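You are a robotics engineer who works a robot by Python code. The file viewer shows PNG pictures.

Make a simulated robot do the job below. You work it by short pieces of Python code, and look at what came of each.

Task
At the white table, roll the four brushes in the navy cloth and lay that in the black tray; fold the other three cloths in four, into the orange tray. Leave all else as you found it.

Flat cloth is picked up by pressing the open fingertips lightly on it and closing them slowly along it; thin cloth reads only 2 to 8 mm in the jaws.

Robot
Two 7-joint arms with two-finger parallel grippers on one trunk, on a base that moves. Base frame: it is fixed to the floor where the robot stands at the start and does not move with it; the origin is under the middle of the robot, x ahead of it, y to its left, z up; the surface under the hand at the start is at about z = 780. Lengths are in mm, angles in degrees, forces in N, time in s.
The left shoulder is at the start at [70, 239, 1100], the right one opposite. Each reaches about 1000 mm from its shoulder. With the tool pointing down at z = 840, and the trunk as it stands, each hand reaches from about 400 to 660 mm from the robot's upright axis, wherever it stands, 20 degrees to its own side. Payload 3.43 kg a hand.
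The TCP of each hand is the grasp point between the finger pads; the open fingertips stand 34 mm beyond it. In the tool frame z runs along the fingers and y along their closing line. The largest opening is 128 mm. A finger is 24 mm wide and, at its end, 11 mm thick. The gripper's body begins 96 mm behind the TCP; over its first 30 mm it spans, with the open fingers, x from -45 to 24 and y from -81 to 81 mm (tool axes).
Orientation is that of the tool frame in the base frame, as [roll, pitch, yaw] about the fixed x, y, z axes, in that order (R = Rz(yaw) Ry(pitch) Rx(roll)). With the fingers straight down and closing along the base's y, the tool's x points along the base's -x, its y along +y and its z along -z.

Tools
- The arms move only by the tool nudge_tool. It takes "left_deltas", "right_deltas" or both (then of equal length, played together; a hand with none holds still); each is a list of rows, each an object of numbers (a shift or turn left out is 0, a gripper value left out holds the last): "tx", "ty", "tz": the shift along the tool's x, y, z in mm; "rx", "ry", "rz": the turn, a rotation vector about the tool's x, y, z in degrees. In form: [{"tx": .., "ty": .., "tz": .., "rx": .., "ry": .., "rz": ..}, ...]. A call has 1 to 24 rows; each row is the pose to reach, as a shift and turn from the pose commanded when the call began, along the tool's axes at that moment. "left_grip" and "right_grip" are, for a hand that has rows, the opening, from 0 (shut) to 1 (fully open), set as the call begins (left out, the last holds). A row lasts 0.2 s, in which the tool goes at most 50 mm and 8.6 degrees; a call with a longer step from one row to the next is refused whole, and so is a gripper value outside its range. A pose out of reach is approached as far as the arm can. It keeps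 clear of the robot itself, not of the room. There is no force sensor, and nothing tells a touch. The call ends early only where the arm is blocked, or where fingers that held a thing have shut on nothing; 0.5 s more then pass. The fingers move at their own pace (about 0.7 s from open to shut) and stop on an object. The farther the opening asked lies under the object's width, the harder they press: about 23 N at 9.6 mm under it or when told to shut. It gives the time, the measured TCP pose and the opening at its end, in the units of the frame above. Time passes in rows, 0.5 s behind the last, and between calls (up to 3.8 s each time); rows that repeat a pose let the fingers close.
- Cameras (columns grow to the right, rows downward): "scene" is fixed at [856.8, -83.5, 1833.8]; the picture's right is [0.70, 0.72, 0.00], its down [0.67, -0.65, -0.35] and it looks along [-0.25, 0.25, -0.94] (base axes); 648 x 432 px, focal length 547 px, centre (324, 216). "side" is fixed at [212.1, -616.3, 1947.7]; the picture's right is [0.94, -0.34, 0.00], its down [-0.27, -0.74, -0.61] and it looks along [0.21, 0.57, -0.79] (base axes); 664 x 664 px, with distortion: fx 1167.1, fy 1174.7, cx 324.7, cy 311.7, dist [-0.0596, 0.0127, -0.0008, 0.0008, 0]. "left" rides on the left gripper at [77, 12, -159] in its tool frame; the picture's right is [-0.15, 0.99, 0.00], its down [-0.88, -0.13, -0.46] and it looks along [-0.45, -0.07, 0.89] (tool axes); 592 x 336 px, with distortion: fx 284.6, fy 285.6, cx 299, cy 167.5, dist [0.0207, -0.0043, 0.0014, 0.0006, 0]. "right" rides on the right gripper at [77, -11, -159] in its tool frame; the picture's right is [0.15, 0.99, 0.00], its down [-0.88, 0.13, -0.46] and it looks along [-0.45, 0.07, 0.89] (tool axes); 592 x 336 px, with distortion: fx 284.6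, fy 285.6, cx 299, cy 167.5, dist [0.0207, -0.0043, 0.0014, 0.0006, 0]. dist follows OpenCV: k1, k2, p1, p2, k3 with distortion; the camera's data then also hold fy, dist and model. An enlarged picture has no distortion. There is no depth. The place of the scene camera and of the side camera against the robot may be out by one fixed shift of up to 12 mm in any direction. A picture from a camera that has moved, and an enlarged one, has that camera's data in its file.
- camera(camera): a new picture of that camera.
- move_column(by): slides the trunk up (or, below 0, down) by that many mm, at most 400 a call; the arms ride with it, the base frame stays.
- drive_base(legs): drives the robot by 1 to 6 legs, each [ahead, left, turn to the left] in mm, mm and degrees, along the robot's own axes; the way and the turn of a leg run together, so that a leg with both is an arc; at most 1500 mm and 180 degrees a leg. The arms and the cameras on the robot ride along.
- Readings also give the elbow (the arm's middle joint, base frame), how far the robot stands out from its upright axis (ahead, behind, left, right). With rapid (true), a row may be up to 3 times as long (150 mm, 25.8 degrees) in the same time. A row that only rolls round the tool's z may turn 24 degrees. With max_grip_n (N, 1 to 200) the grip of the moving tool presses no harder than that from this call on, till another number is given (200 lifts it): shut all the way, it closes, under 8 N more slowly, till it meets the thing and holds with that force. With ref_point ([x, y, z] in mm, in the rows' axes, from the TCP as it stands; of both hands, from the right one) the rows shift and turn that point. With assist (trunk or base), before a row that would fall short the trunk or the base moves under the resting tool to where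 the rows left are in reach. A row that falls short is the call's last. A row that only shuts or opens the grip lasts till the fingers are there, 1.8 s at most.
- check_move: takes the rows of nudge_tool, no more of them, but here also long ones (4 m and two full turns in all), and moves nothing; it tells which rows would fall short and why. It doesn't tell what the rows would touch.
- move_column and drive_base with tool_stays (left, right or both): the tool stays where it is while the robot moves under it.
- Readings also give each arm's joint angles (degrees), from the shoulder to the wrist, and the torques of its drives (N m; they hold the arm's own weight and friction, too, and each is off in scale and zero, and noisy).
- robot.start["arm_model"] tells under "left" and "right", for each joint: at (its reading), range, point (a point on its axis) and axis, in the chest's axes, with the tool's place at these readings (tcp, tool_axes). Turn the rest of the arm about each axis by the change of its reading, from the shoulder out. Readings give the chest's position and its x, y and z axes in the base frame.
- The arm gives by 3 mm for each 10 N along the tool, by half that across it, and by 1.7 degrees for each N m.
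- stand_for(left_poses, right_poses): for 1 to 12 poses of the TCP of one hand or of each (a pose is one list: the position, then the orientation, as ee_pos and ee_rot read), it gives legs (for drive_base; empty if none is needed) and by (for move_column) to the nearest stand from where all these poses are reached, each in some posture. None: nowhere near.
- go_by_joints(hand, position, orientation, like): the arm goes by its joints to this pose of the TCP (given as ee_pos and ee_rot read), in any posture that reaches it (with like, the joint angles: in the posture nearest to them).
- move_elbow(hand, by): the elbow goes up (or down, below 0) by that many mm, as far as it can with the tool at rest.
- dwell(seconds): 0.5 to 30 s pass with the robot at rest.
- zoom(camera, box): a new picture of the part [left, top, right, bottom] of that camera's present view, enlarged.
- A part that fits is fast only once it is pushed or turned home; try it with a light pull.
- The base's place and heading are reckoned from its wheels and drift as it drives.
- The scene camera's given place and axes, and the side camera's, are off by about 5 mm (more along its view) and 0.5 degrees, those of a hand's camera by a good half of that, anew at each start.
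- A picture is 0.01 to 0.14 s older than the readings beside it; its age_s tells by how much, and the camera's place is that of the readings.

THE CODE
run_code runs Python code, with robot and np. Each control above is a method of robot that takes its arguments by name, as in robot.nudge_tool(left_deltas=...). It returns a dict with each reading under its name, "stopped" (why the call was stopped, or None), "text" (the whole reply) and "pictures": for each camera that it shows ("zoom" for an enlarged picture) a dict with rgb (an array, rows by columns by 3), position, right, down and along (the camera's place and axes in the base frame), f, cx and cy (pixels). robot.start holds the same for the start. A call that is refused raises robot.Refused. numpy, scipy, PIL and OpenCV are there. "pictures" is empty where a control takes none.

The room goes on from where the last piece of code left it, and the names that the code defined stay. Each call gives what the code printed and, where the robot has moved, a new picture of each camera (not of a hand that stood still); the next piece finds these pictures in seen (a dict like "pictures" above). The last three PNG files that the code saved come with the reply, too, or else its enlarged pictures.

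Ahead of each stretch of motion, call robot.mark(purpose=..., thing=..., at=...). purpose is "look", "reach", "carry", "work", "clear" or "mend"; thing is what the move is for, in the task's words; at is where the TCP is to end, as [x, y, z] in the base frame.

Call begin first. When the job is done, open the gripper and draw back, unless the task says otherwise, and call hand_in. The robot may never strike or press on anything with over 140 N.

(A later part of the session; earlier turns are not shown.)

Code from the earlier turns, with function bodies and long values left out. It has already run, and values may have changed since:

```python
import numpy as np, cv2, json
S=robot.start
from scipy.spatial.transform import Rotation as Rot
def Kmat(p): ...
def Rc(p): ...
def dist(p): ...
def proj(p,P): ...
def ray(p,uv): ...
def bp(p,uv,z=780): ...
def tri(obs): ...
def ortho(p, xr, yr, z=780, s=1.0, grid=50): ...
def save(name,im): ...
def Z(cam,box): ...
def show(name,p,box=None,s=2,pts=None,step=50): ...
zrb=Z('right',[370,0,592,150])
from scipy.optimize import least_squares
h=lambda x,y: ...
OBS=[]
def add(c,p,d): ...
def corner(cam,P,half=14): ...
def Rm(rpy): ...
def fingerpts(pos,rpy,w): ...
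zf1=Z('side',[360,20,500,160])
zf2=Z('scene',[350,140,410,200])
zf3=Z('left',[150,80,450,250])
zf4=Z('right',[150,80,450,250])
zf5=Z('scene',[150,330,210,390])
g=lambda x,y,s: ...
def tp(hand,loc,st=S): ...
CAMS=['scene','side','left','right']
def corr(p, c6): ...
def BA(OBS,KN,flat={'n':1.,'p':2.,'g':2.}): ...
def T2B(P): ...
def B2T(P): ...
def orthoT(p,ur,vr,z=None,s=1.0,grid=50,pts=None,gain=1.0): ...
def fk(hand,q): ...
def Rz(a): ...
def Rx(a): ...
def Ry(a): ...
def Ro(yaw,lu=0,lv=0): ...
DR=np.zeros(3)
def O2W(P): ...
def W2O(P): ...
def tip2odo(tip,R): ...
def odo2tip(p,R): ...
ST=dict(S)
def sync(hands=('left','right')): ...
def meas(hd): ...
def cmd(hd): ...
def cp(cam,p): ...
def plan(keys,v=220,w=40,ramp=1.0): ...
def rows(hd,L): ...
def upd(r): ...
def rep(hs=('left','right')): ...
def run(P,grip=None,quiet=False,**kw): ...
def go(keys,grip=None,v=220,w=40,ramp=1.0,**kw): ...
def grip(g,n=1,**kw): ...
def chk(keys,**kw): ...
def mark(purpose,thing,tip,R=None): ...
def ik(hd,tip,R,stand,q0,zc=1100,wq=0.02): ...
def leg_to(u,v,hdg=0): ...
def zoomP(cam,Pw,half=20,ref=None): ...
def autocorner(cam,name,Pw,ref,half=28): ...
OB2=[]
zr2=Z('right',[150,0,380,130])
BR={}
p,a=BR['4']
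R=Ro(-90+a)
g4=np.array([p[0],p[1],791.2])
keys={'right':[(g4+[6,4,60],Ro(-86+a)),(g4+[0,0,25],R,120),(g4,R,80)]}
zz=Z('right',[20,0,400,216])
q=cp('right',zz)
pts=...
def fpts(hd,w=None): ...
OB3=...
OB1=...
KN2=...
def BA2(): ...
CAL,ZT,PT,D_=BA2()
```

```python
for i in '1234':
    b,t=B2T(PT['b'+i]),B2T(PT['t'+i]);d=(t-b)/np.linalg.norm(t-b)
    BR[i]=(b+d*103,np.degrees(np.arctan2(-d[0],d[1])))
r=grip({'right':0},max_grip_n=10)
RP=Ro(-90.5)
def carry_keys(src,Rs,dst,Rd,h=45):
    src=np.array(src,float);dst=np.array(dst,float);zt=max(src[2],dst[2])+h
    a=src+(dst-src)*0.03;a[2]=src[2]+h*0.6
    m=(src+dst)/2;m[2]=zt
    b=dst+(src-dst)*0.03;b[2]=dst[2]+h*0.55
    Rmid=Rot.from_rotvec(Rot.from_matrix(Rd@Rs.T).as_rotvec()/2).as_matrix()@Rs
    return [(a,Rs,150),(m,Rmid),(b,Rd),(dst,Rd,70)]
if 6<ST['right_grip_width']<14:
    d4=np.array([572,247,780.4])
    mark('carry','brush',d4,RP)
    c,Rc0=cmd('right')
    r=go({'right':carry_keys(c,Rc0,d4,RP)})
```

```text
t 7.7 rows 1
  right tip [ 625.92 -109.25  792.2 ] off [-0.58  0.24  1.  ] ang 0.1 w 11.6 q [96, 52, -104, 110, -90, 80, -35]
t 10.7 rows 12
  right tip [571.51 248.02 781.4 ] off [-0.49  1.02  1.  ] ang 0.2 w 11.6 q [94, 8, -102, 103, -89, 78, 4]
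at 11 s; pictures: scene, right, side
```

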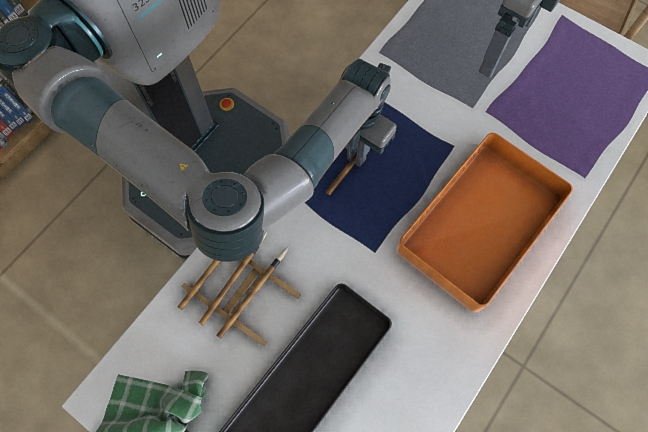

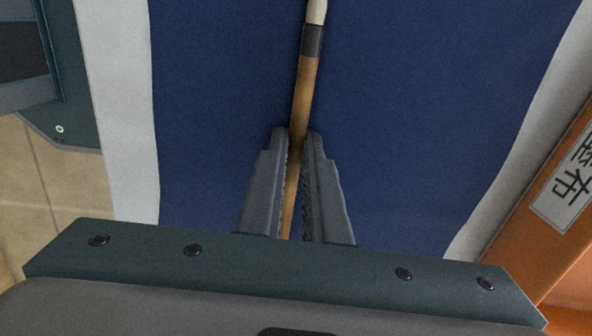

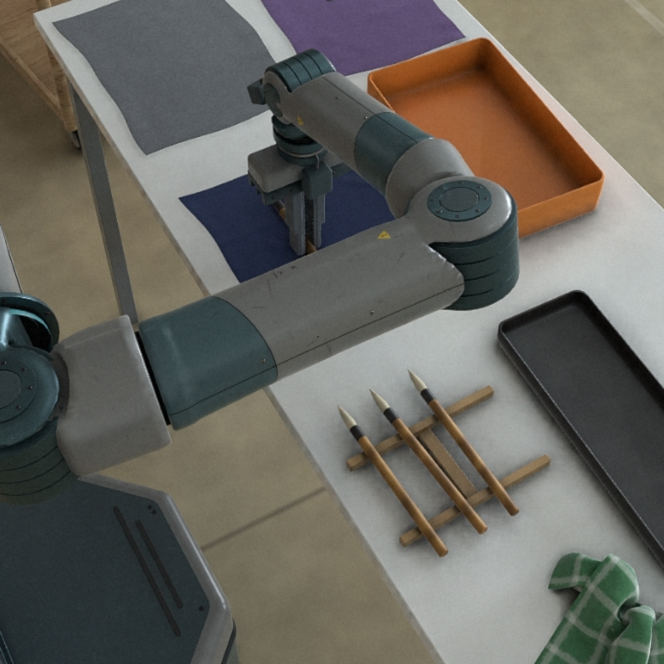

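```python
z=Z('side',[270,200,340,270]);show('a.png',(255*(z['rgb']/255.)**0.6).astype(np.uint8),s=1,pts=proj(cp('side',z),fpts('right')))
z=Z('scene',[310,130,400,200]);show('b.png',(255*(z['rgb']/255.)**0.6).astype(np.uint8),s=1.3,pts=proj(cp('scene',z),fpts('right')))
print(ST['right_joint torques'],ST['chest position'])
```

```text
[25.9, 1.17, 12.42, -0.09, 0.28, -0.55, 0.54] [34.2, 193.9, 1097.7]
at 11 s; pictures: a.png, b.png
```

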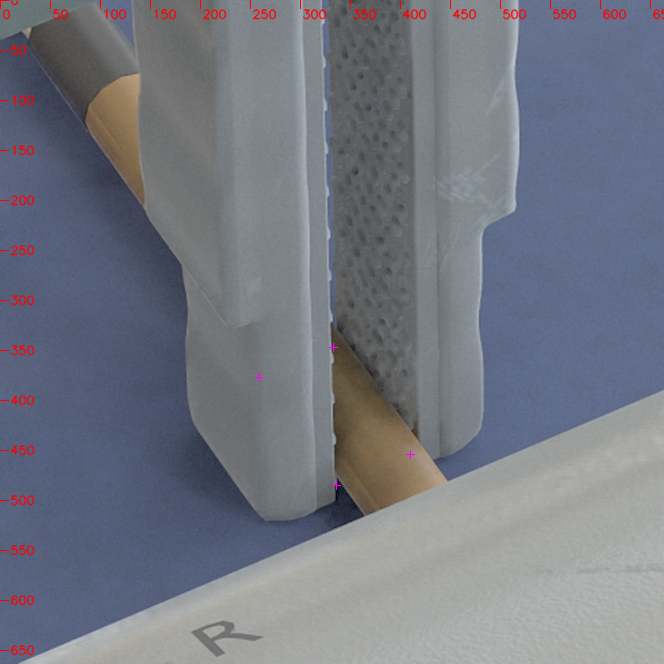

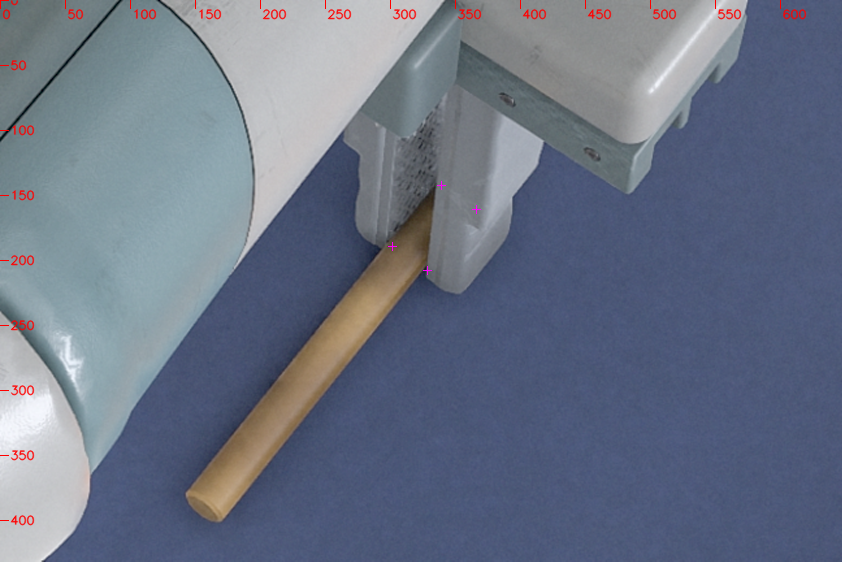

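```python
def next_brush(i,h=45):
    p,a=BR[i];R=Ro(-90+a);gp=np.array([p[0],p[1],791.3])
    c,Rc0=cmd('right')
    mark('reach','brush',gp,R)
    return go({'right':carry_keys(c,Rc0,gp,R,h)},grip=30)
mark('clear','brush',cmd('right')[0],RP)
r=grip({'right':22})
r=next_brush('3')
zs=Z('scene',[270,70,460,260]);save('a.png',orthoT(cp('scene',zs),(430,760),(70,430),z=785.5,s=2.5,gain=1.4))
```

```text
t 16.6 rows 1
  right tip [571.51 247.41 781.3 ] off [-0.49  0.41  0.9 ] ang 0.2 w 22.6 q [94, 8, -102, 103, -89, 78, 4]
t 20.2 rows 12
  right tip [ 577.28 -112.27  791.9 ] off [-1.44 -0.45  0.6 ] ang 0.2 w 29.5 q [98, 56, -106, 119, -91, 80, -28]
at 20 s; pictures: scene, right, side, a.png
```

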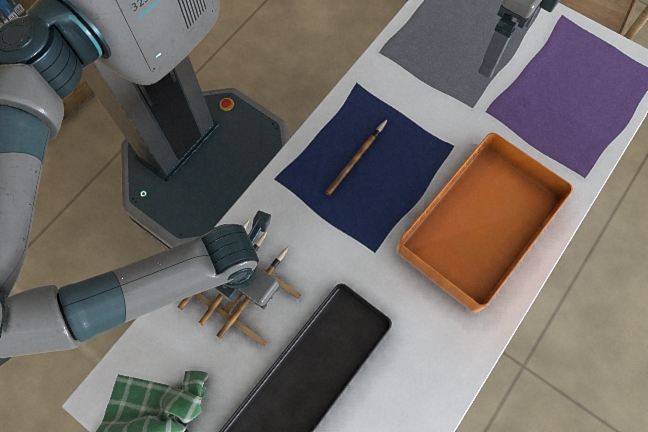

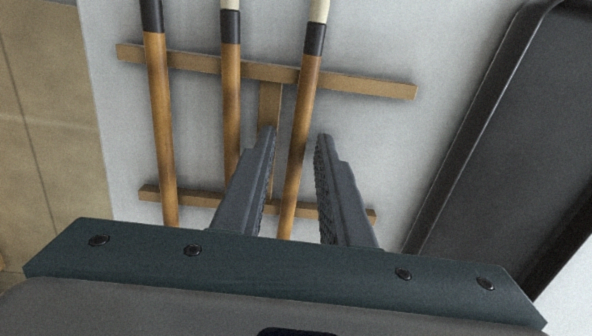

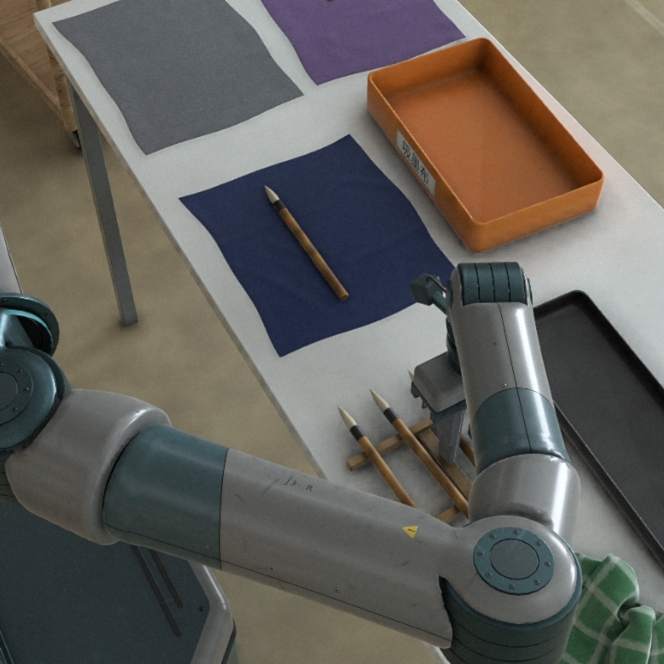

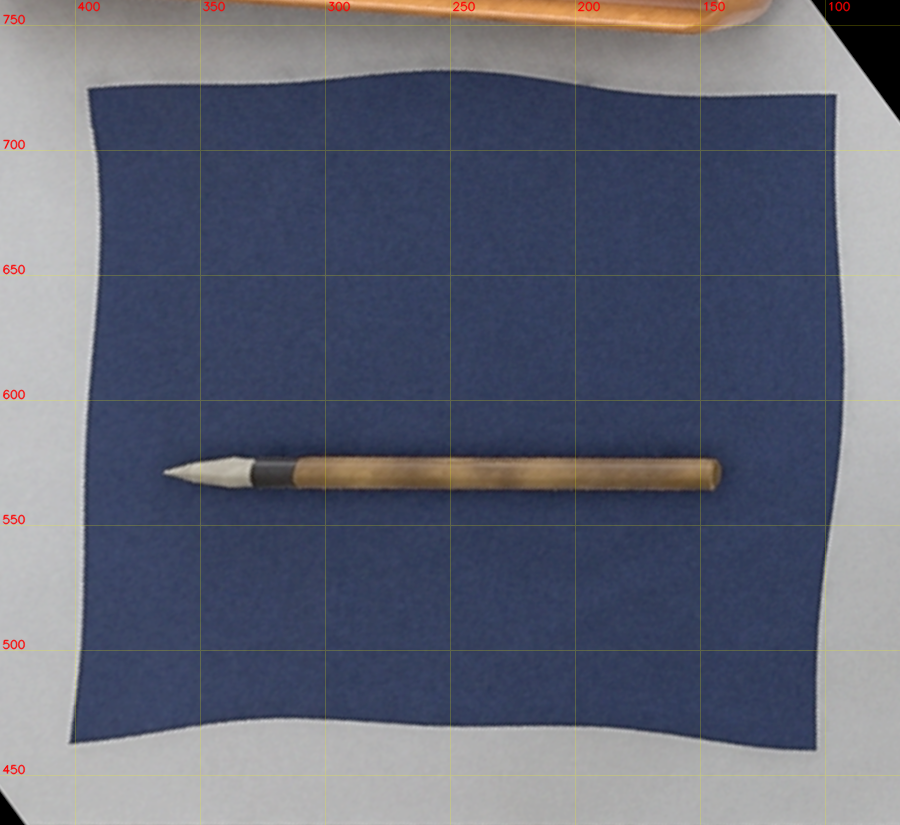

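```python
def next_brush(i,h=45,w=24):
    p,a=BR[i];R=Ro(-90+a);gp=np.array([p[0]+0.7,p[1],791.0])
    c,Rc0=cmd('right')
    mark('reach','brush',gp,R)
    return go({'right':carry_keys(c,Rc0,gp,R,h)},grip=w)
def lay_brush(u):
    grip({'right':0},max_grip_n=10)
    assert 8<ST['right_grip_width']<14
    d=np.array([u,246,780.0]);mark('carry','brush',d,RP)
    c,Rc0=cmd('right');go({'right':carry_keys(c,Rc0,d,RP)})
    assert 8<ST['right_grip_width']<14
    mark('clear','brush',d,RP);grip({'right':22})
lay_brush(602)
r=next_brush('2')
zs=Z('scene',[270,70,460,260]);save('a.png',orthoT(cp('scene',zs),(430,760),(70,430),z=785.5,s=2.5,gain=1.4))
```

```text
t 21.7 rows 1
  right tip [ 577.09 -111.99  792.1 ] off [-1.63 -0.17  0.8 ] ang 0.4 w 11.6 q [98, 56, -106, 119, -91, 80, -28]
t 24.7 rows 12
  right tip [600.78 247.15 781.4 ] off [-1.22  1.15  1.4 ] ang 0.3 w 11.6 q [94, 8, -102, 98, -88, 78, -1]
t 29.9 rows 1
  right tip [601.09 247.2  781.4 ] off [-0.91  1.2   1.4 ] ang 0.3 w 22.4 q [94, 8, -102, 98, -88, 78, -1]
t 32.8 rows 12
  right tip [ 530.17 -113.21  792.2 ] off [-1.57 -0.15  1.2 ] ang 0.3 w 22.6 q [97, 60, -105, 128, -93, 80, -26]
at 33 s; pictures: scene, right, side, a.png
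```

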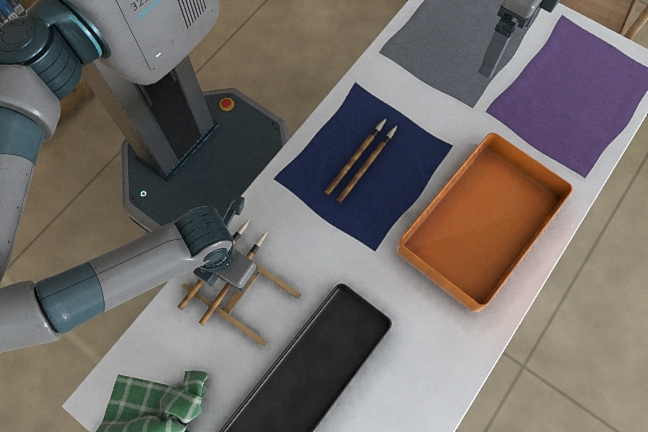

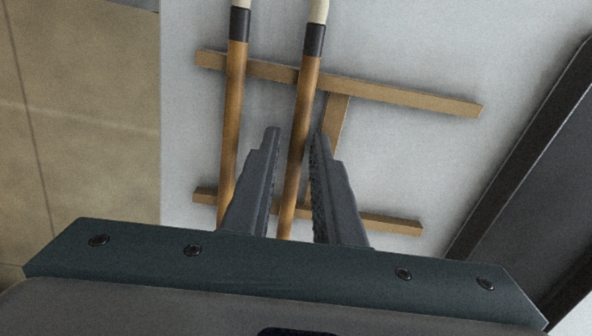

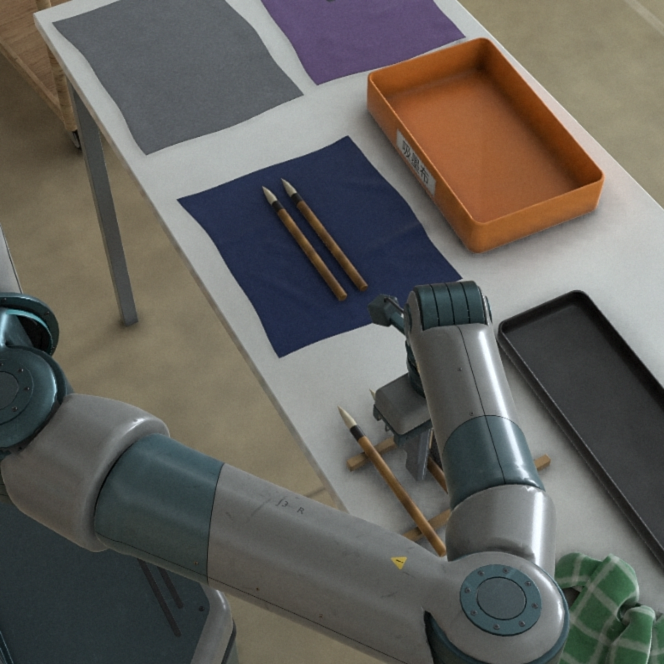

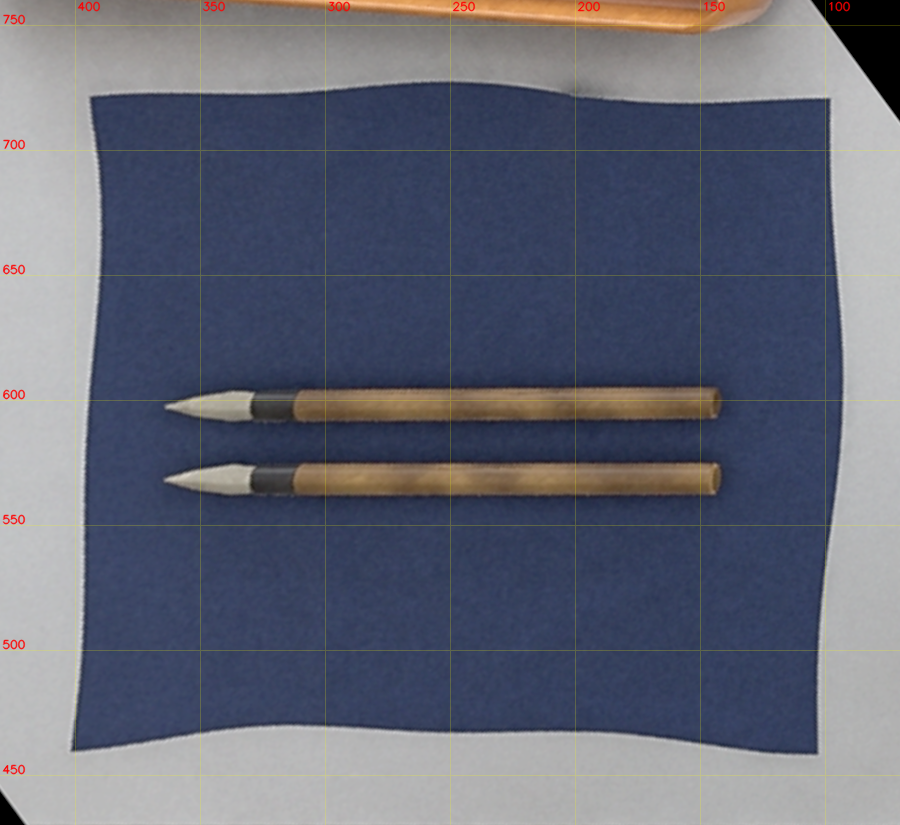

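```python
def lay_brush(u):
    grip({'right':0},max_grip_n=10)
    assert 8<ST['right_grip_width']<14
    d=np.array([u,246,781.5]);mark('carry','brush',d,RP)
    c,Rc0=cmd('right');go({'right':carry_keys(c,Rc0,d,RP)})
    assert 8<ST['right_grip_width']<14
    mark('clear','brush',d,RP);grip({'right':22})
lay_brush(539)
r=next_brush('1')
zs=Z('scene',[270,70,460,260]);save('a.png',orthoT(cp('scene',zs),(430,760),(70,430),z=785.5,s=2.5,gain=1.4))
```

```text
t 33.8 rows 1
  right tip [ 529.88 -112.77  792.2 ] off [-1.86  0.29  1.2 ] ang 0.2 w 11.6 q [98, 60, -106, 128, -93, 80, -26]
t 37.1 rows 12
  right tip [537.95 247.17 782.1 ] off [-1.05  1.17  0.6 ] ang 0.4 w 11.6 q [94, 8, -102, 109, -90, 78, 11]
t 37.8 rows 1
  right tip [538.23 245.59 782.2 ] off [-0.77 -0.41  0.7 ] ang 0.3 w 22.6 q [94, 8, -102, 109, -90, 78, 10]
t 41.2 rows 12
  right tip [ 482.47 -115.38  792.  ] off [-1.11 -0.74  1.  ] ang 0.2 w 22.6 q [98, 63, -107, 136, -95, 81, -19]
at 41 s; pictures: scene, right, side, a.png
```

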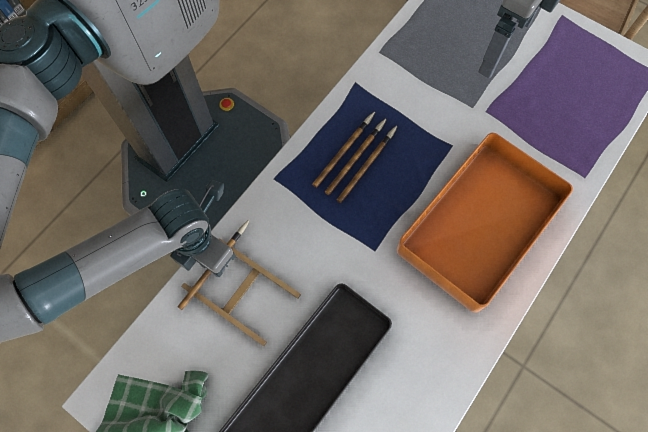

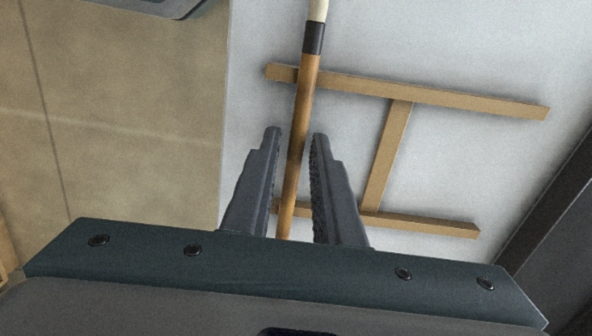

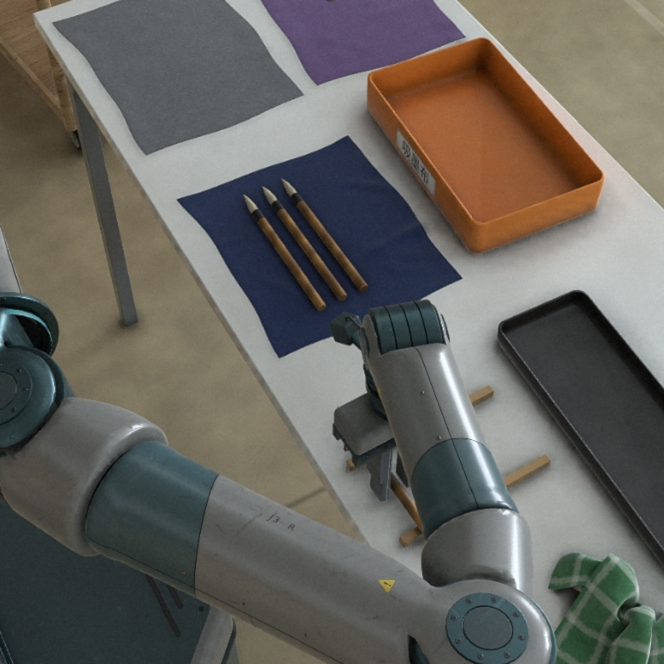

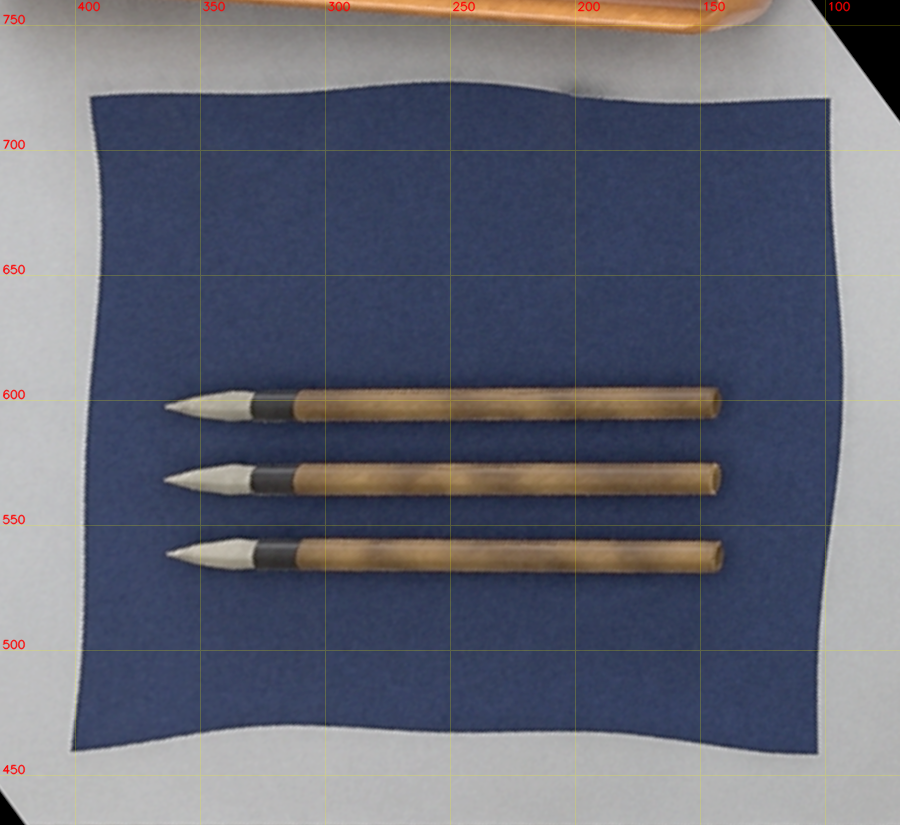

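```python
lay_brush(509)
c,_=cmd('right')
mark('reach','brushes',(553.5,246,783),RP)
go({'right':[(c+[0,0,14],RP,100),(c+[8,0,26],RP,100)]})
r=go({'right':[((545,246,809),RP,90),((554,246,800),RP,70),((554,246,783),RP,50)]},grip=119)
zz=Z('right',[100,0,480,216]);show('a.png',zz,pts=proj(cp('right',zz),fpts('right')))
```

```text
t 42.4 rows 1
  right tip [ 482.55 -114.2   791.7 ] off [-1.03  0.44  0.7 ] ang 0.1 w 11.6 q [98, 63, -107, 136, -95, 81, -19]
t 46.1 rows 12
  right tip [508.67 246.11 782.  ] off [-0.33  0.11  0.5 ] ang 0.1 w 11.6 q [94, 8, -102, 114, -91, 78, 16]
t 46.7 rows 1
  right tip [508.73 246.13 782.1 ] off [-0.27  0.13  0.6 ] ang 0.1 w 22.6 q [94, 8, -102, 114, -91, 78, 15]
t 47.8 rows 3
  right tip [516.14 246.22 808.  ] off [-0.86  0.22  0.5 ] ang 0.1 w 22.6 q [96, 8, -100, 113, -88, 79, 14]
t 49.5 rows 6
  right tip [553.55 246.16 783.8 ] off [-0.45  0.16  0.8 ] ang 0.1 w 119.3 q [94, 9, -102, 107, -90, 78, 8]
at 49 s; pictures: scene, right, side, a.png
```

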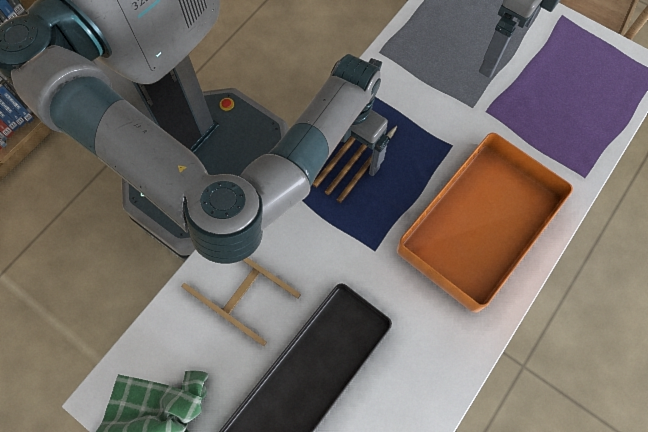

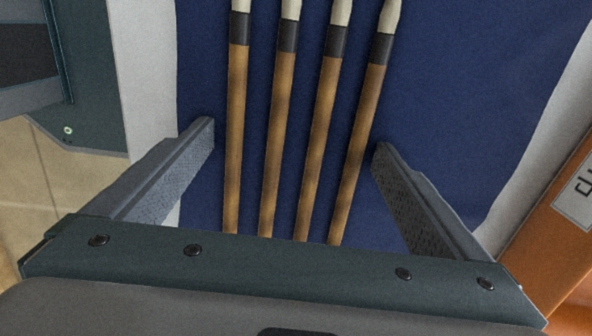

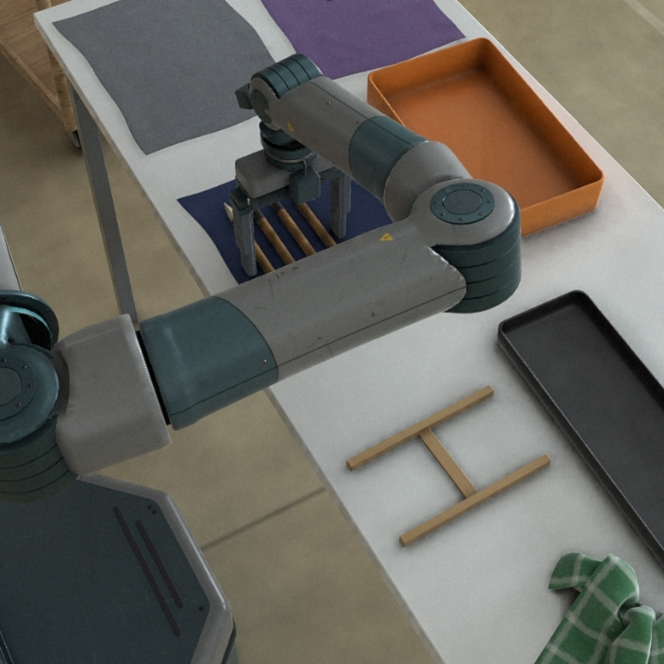

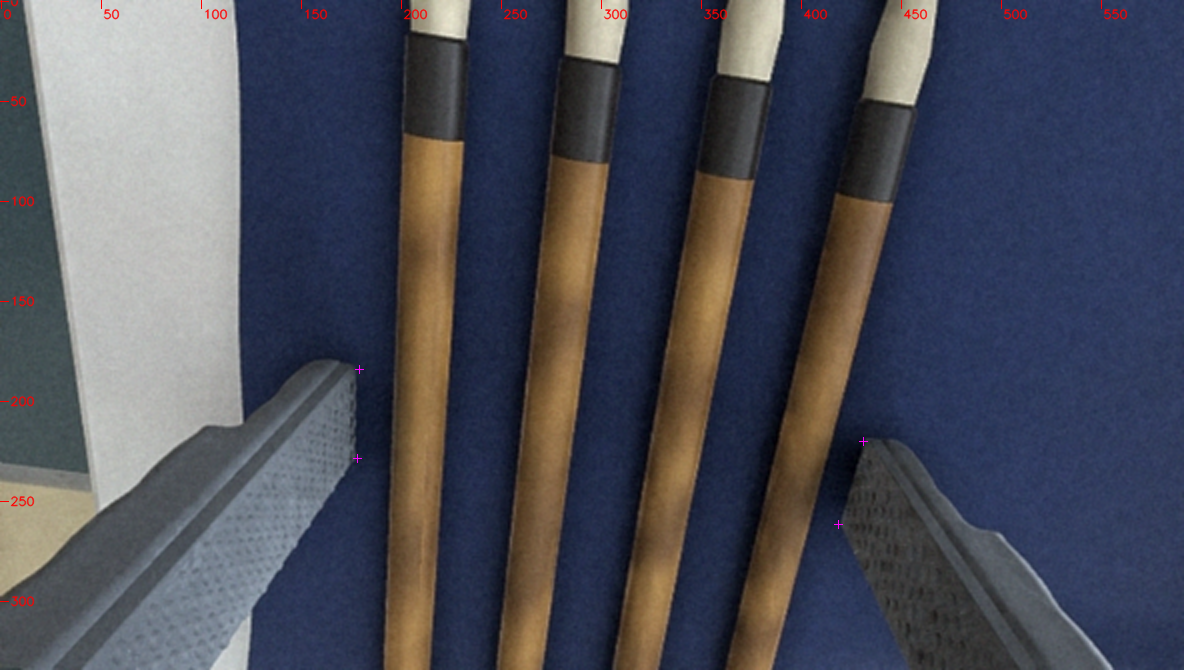

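```python
print(ST['time_s']); rep()
c0=robot.camera(camera='right');print(c0['text'][:400])
assert abs(ST['right_grip_width']-119)<3
mark('work','brushes',cmd('right')[0],RP)
r=grip({'right':50},max_grip_n=4)
zz=Z('right',[100,0,480,216]);show('a.png',zz,pts=proj(cp('right',zz),fpts('right')))
```

```text
49.5
  left tip [ 715.43  496.06 1002.4 ] off [ 0.16  0.93 -0.5 ] ang 0.1 w 128.0 q [113, 43, -100, 86, 106, -97, 42]
  right tip [553.55 246.16 783.8 ] off [-0.45  0.16  0.8 ] ang 0.1 w 119.3 q [94, 9, -102, 107, -90, 78, 8]
taken
t 54.2 rows 1
  right tip [553.37 246.17 783.7 ] off [-0.63  0.17  0.7 ] ang 0.1 w 49.7 q [94, 9, -102, 107, -90, 78, 8]
at 54 s; pictures: scene, right, side, a.png
```

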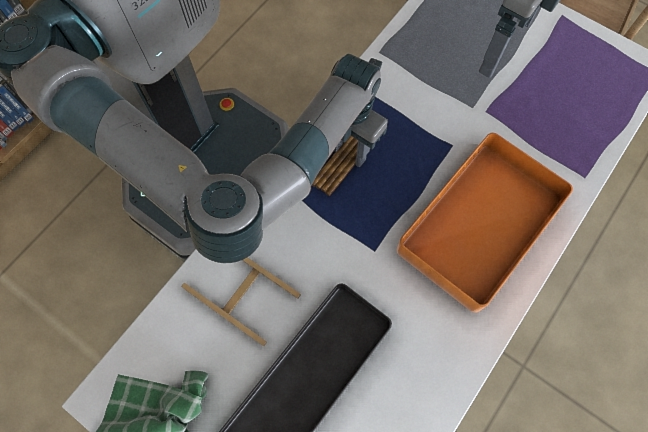

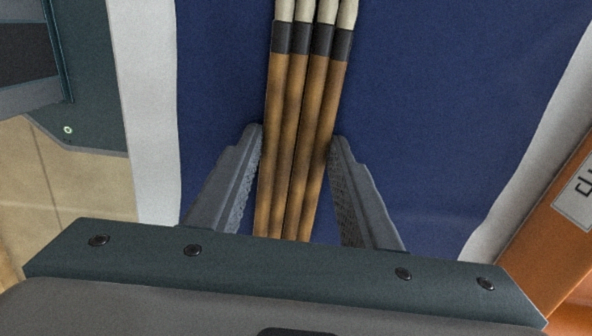

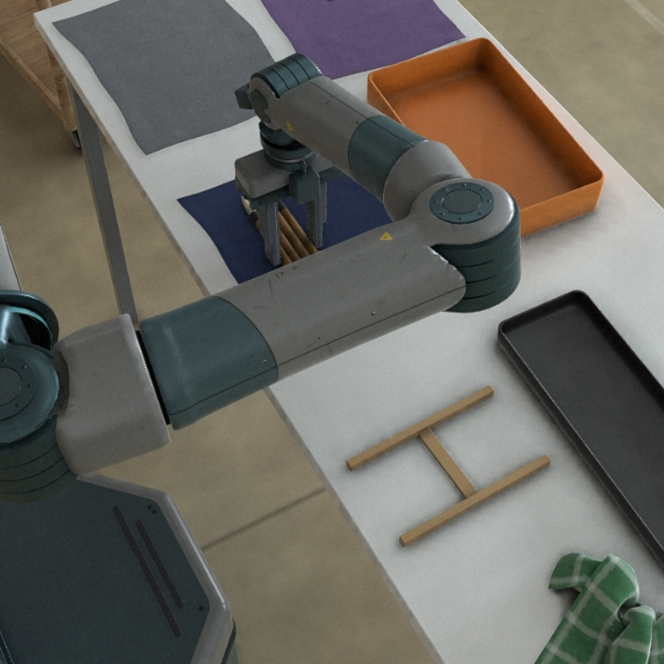

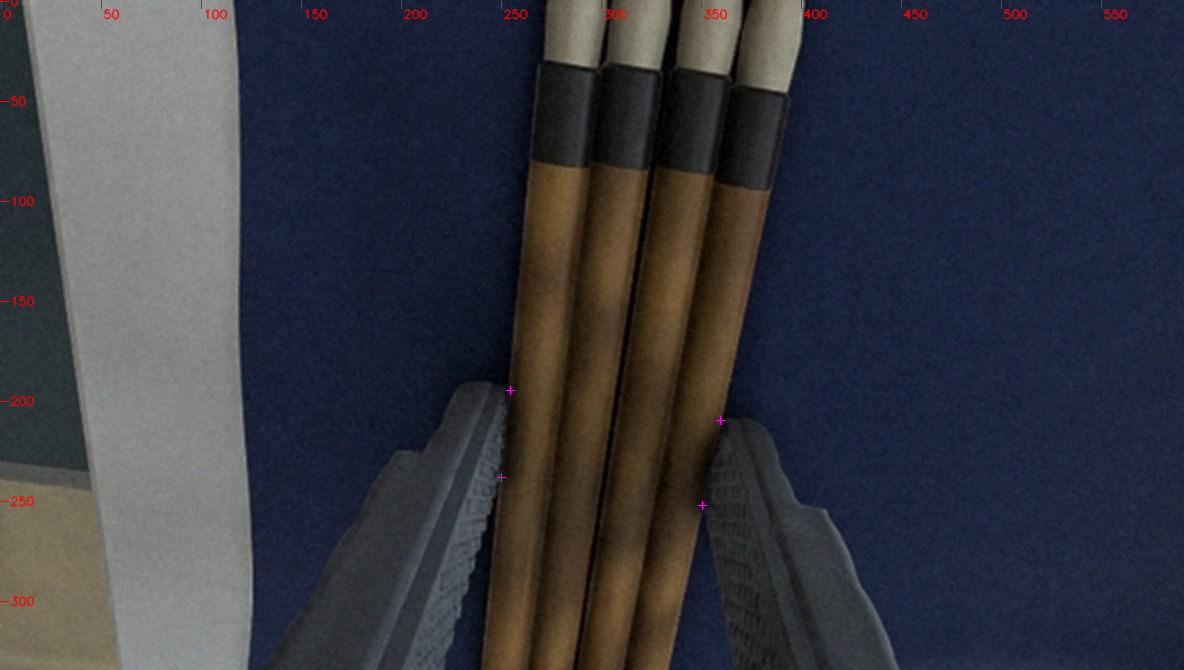

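```python
z=Z('side',[250,120,470,300]);im=z['rgb'].astype(float)
b=cv2.GaussianBlur(im[...,2],(0,0),2.0);m=cv2.GaussianBlur(im[...,2],(0,0),25)
save('a.png',np.clip(128+(b-m)*18,0,255).astype(np.uint8))
z=Z('scene',[110,355,220,432]);show('b.png',z,s=2,step=0)
z=Z('side',[530,530,664,664]);show('c.png',z,s=1.4,step=0)
```

```text
at 54 s; pictures: a.png, b.png, c.png
```

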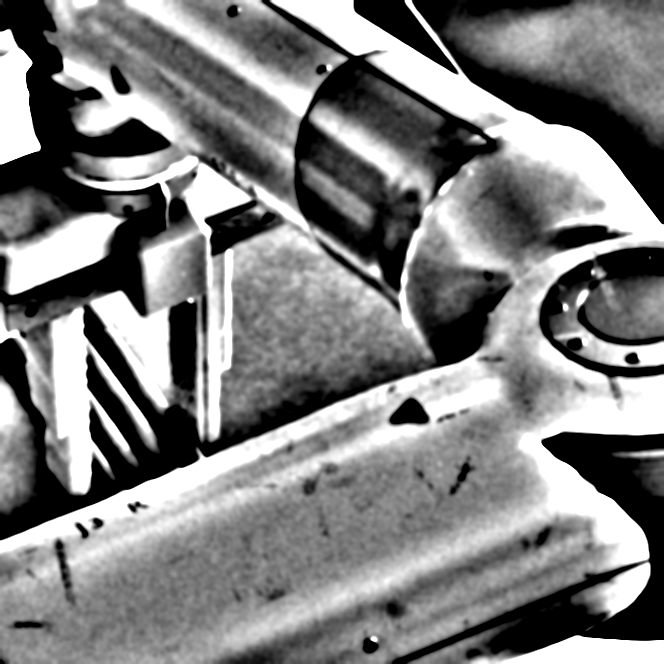

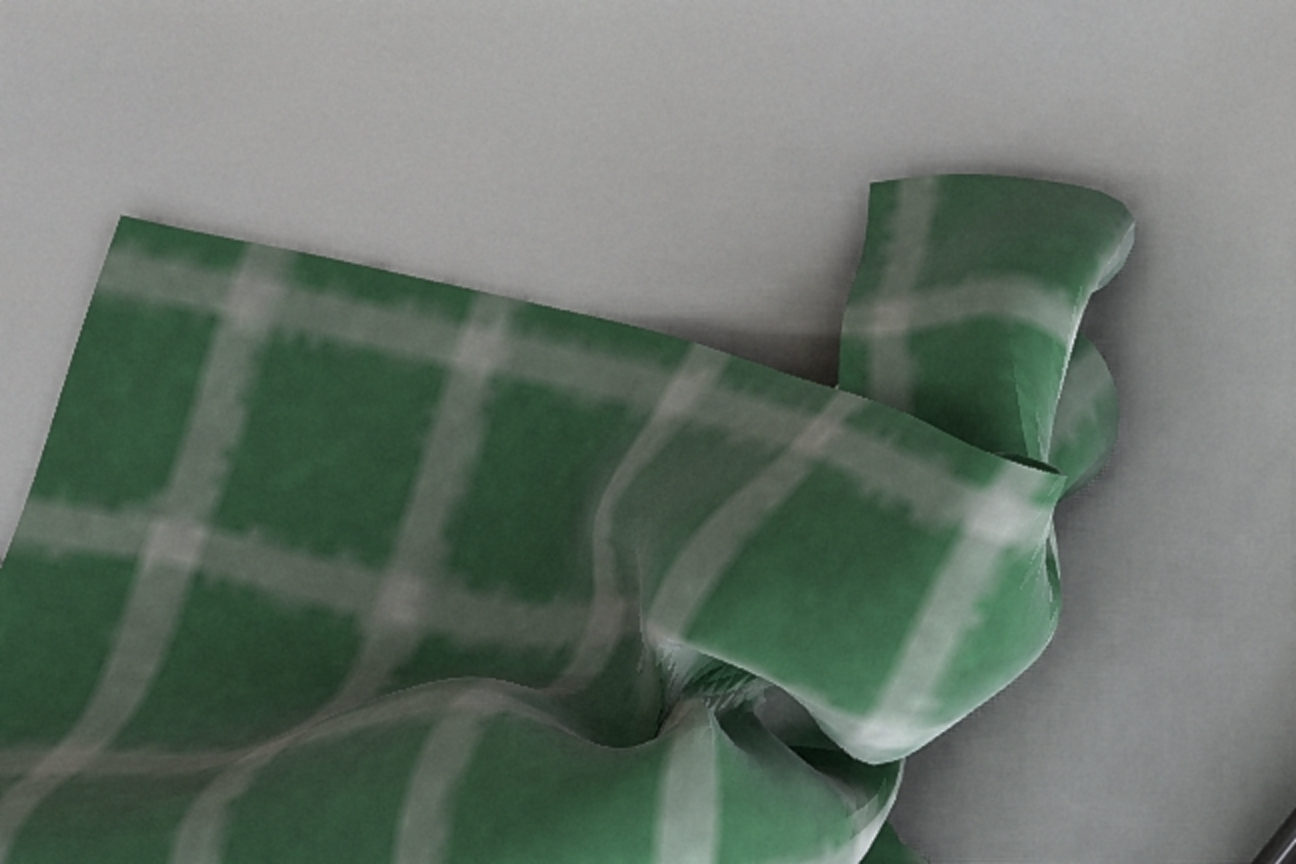

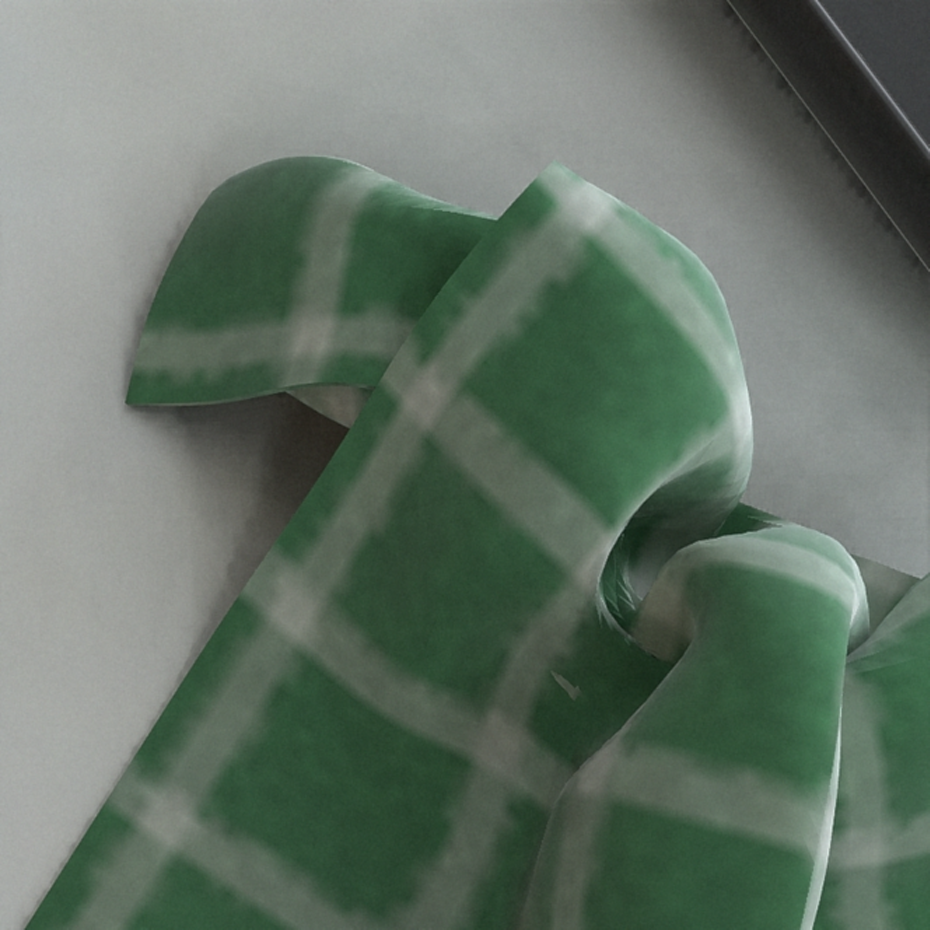

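```python
c,_=cmd('right');cl,Rl=cmd('left')
pR=np.array([493,150,778.6]);pL=np.array([494.5,355,778.6])
up=np.array([0,0,24.])
keys={'right':[(c+[0,0,24],RP,150),((505,165,812),RP),(pR+up,RP,120)],
      'left':[((670,478,965),Ro(-17)),((520,385,850),Ro(-76)),(pL+up,RP,120)]}
chk(keys)
mark('reach','navy cloth',pR,RP)
r=go(keys,grip={'right':54,'left':41})
zl=Z('left',[120,0,480,204]);zr=Z('right',[120,0,480,204])
save('a.png',np.hstack([orthoT(cp('left',r['pictures']['left']),(410,620),(270,440),z=780,s=3,gain=1.3,grid=25),orthoT(cp('right',r['pictures']['right']),(410,620),(70,240),z=780,s=3,gain=1.3,grid=25)]))
```

```text
N 14 every row is in reach
t 57.6 rows 14
  right tip [492.38 149.86 803.2 ] off [-0.62 -0.14  0.6 ] ang 0.1 w 53.7 q [97, 21, -102, 126, -91, 79, 15]
  left tip [494.15 355.01 802.8 ] off [-0.35  0.01  0.2 ] ang 0.0 w 41.2 q [96, 42, -102, 134, 87, -81, 2]
Traceback (most recent call last):
  File "code25", line 11, in <module>
    save('a.png',np.hstack([orthoT(cp('left',r['pictures']['left']),(410,620),(270,440),z=780,s=3,gain=1.3,grid=25),orthoT(cp('right',r['pictures']['right']),(410,620),(70,240),z=780,s=3,gain=1.3,grid=25)]))
                                             ~~~~~~~~~~~~~^^^^^^^^
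KeyError: 'left'
at 58 s; pictures: scene, right, left, side, 080_zoom.png, 081_zoom.png
```

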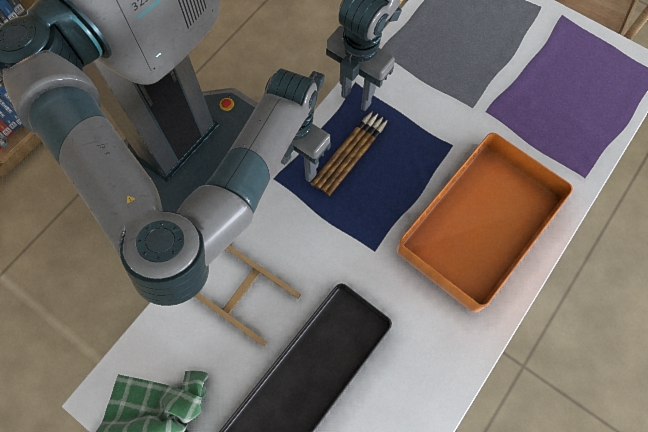

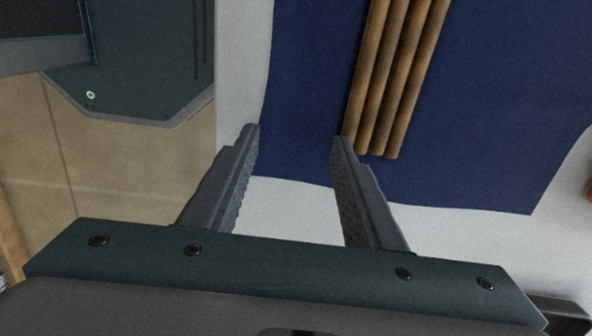

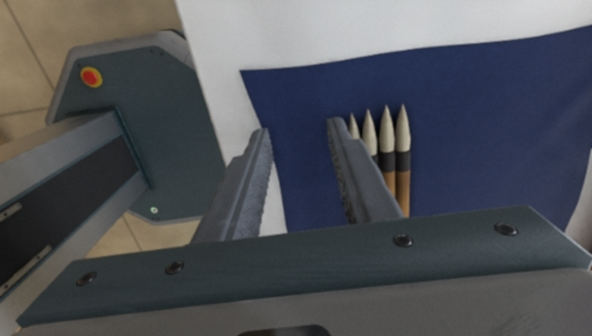

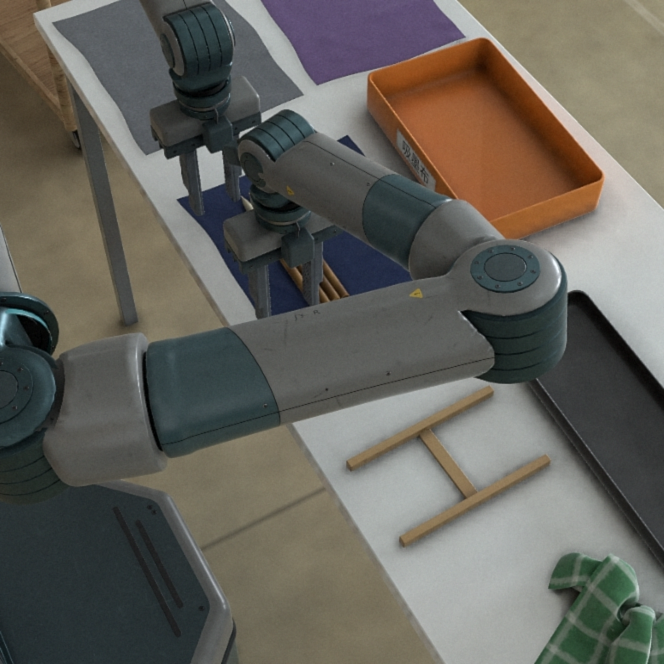

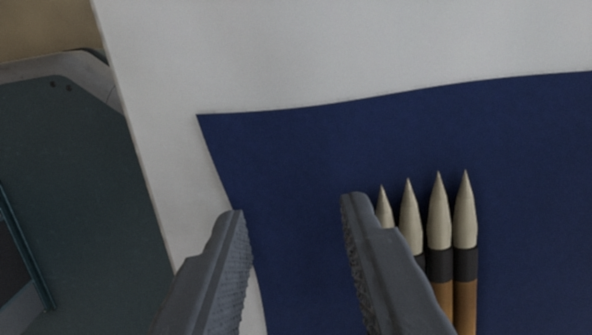

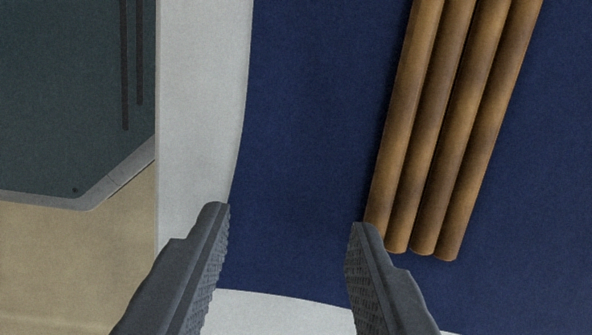

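```python
def cam(c): return cp(c,robot.camera(camera=c)['pictures'][c])
def foot(tip,R,w):
    return [np.array(tip)+R@np.array([x,sy*(w/2+t),0]) for x in(-12,12) for sy in(-1,1) for t in(0,11)]
zs=Z('scene',[265,70,425,240])
save('a.png',np.hstack([orthoT(cp('left',zl),(410,620),(270,440),z=780,s=3,gain=1.3,grid=25,pts=foot(pL,RP,41)),orthoT(cp('right',zr),(410,620),(70,240),z=780,s=3,gain=1.3,grid=25,pts=foot(pR,RP,43))]))
save('b.png',orthoT(cp('scene',zs),(410,620),(70,440),z=781,s=3,gain=1.3,grid=25,pts=foot(pL,RP,41)+foot(pR,RP,43)))
```

```text
at 58 s; pictures: a.png, b.png
```

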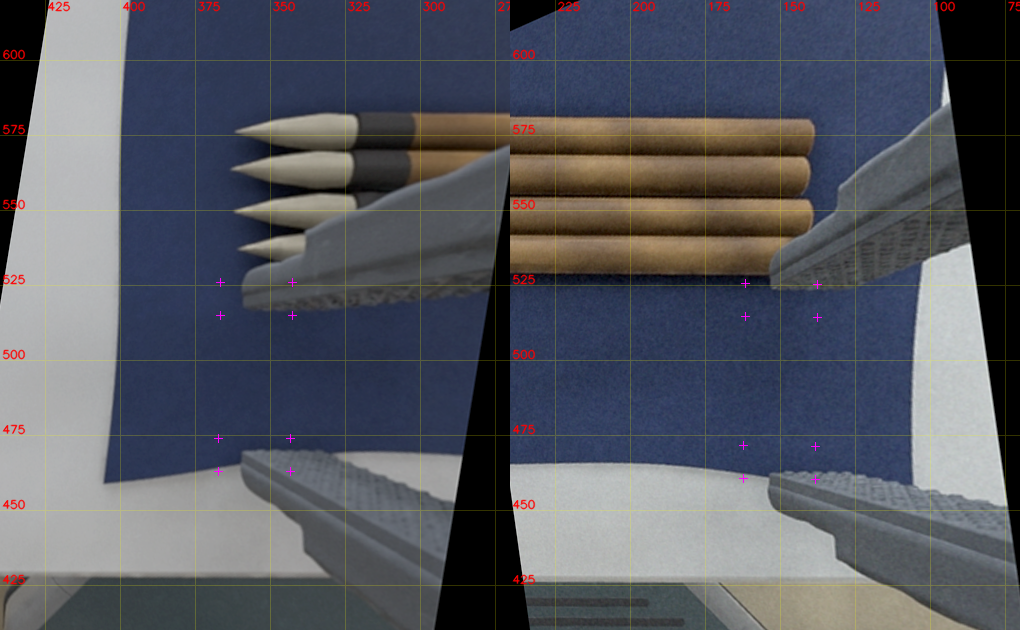

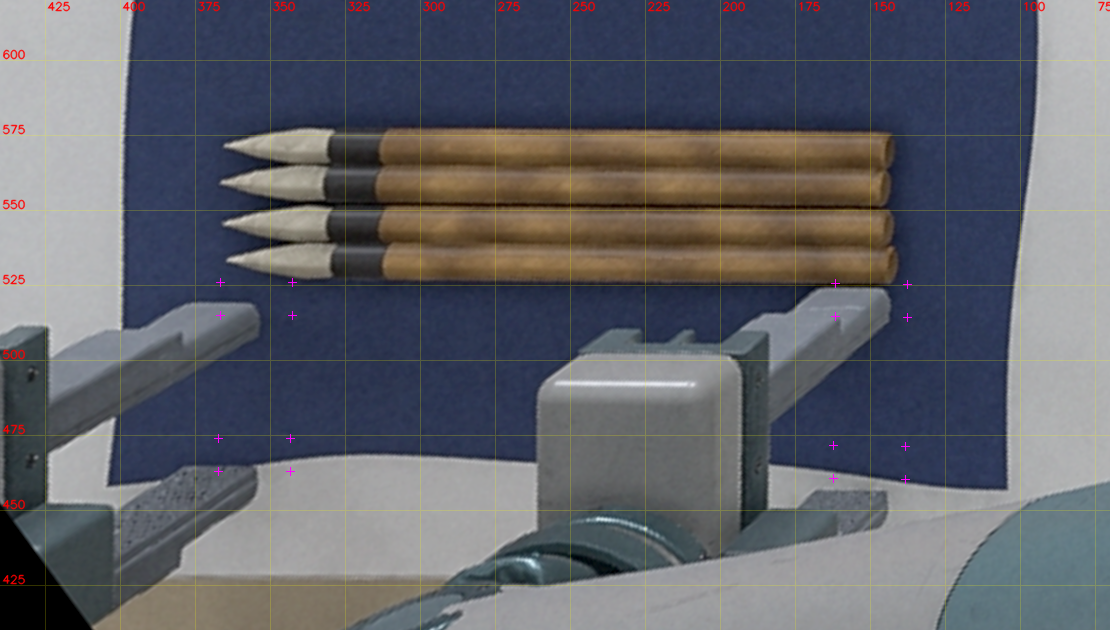

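```python
pR=np.array([490.8,150,778.3]);pL=np.array([493.5,355,778.6])
r=go({'right':[(pR+[0,0,12],RP,60),(pR,RP,40)],'left':[(pL+[0,0,12],RP,60),(pL,RP,40)]},grip={'right':43,'left':41},max_grip_n=20)
print(ST['left_joint torques'],ST['right_joint torques'])
```

```text
t 58.8 rows 4
  right tip [489.94 149.76 781.3 ] off [-0.86 -0.24  3.  ] ang 0.1 w 42.6 q [95, 21, -104, 126, -93, 78, 16]
  left tip [493.36 355.14 781.2 ] off [-0.14  0.14  2.6 ] ang 0.1 w 41.2 q [94, 42, -104, 134, 84, -80, 3]
[17.57, -0.82, 6.68, -1.08, -0.59, 0.27, -0.14] [22.04, 0.77, 8.81, 0.23, 0.2, -0.65, 0.74]
at 59 s; pictures: scene, right, left, side
```

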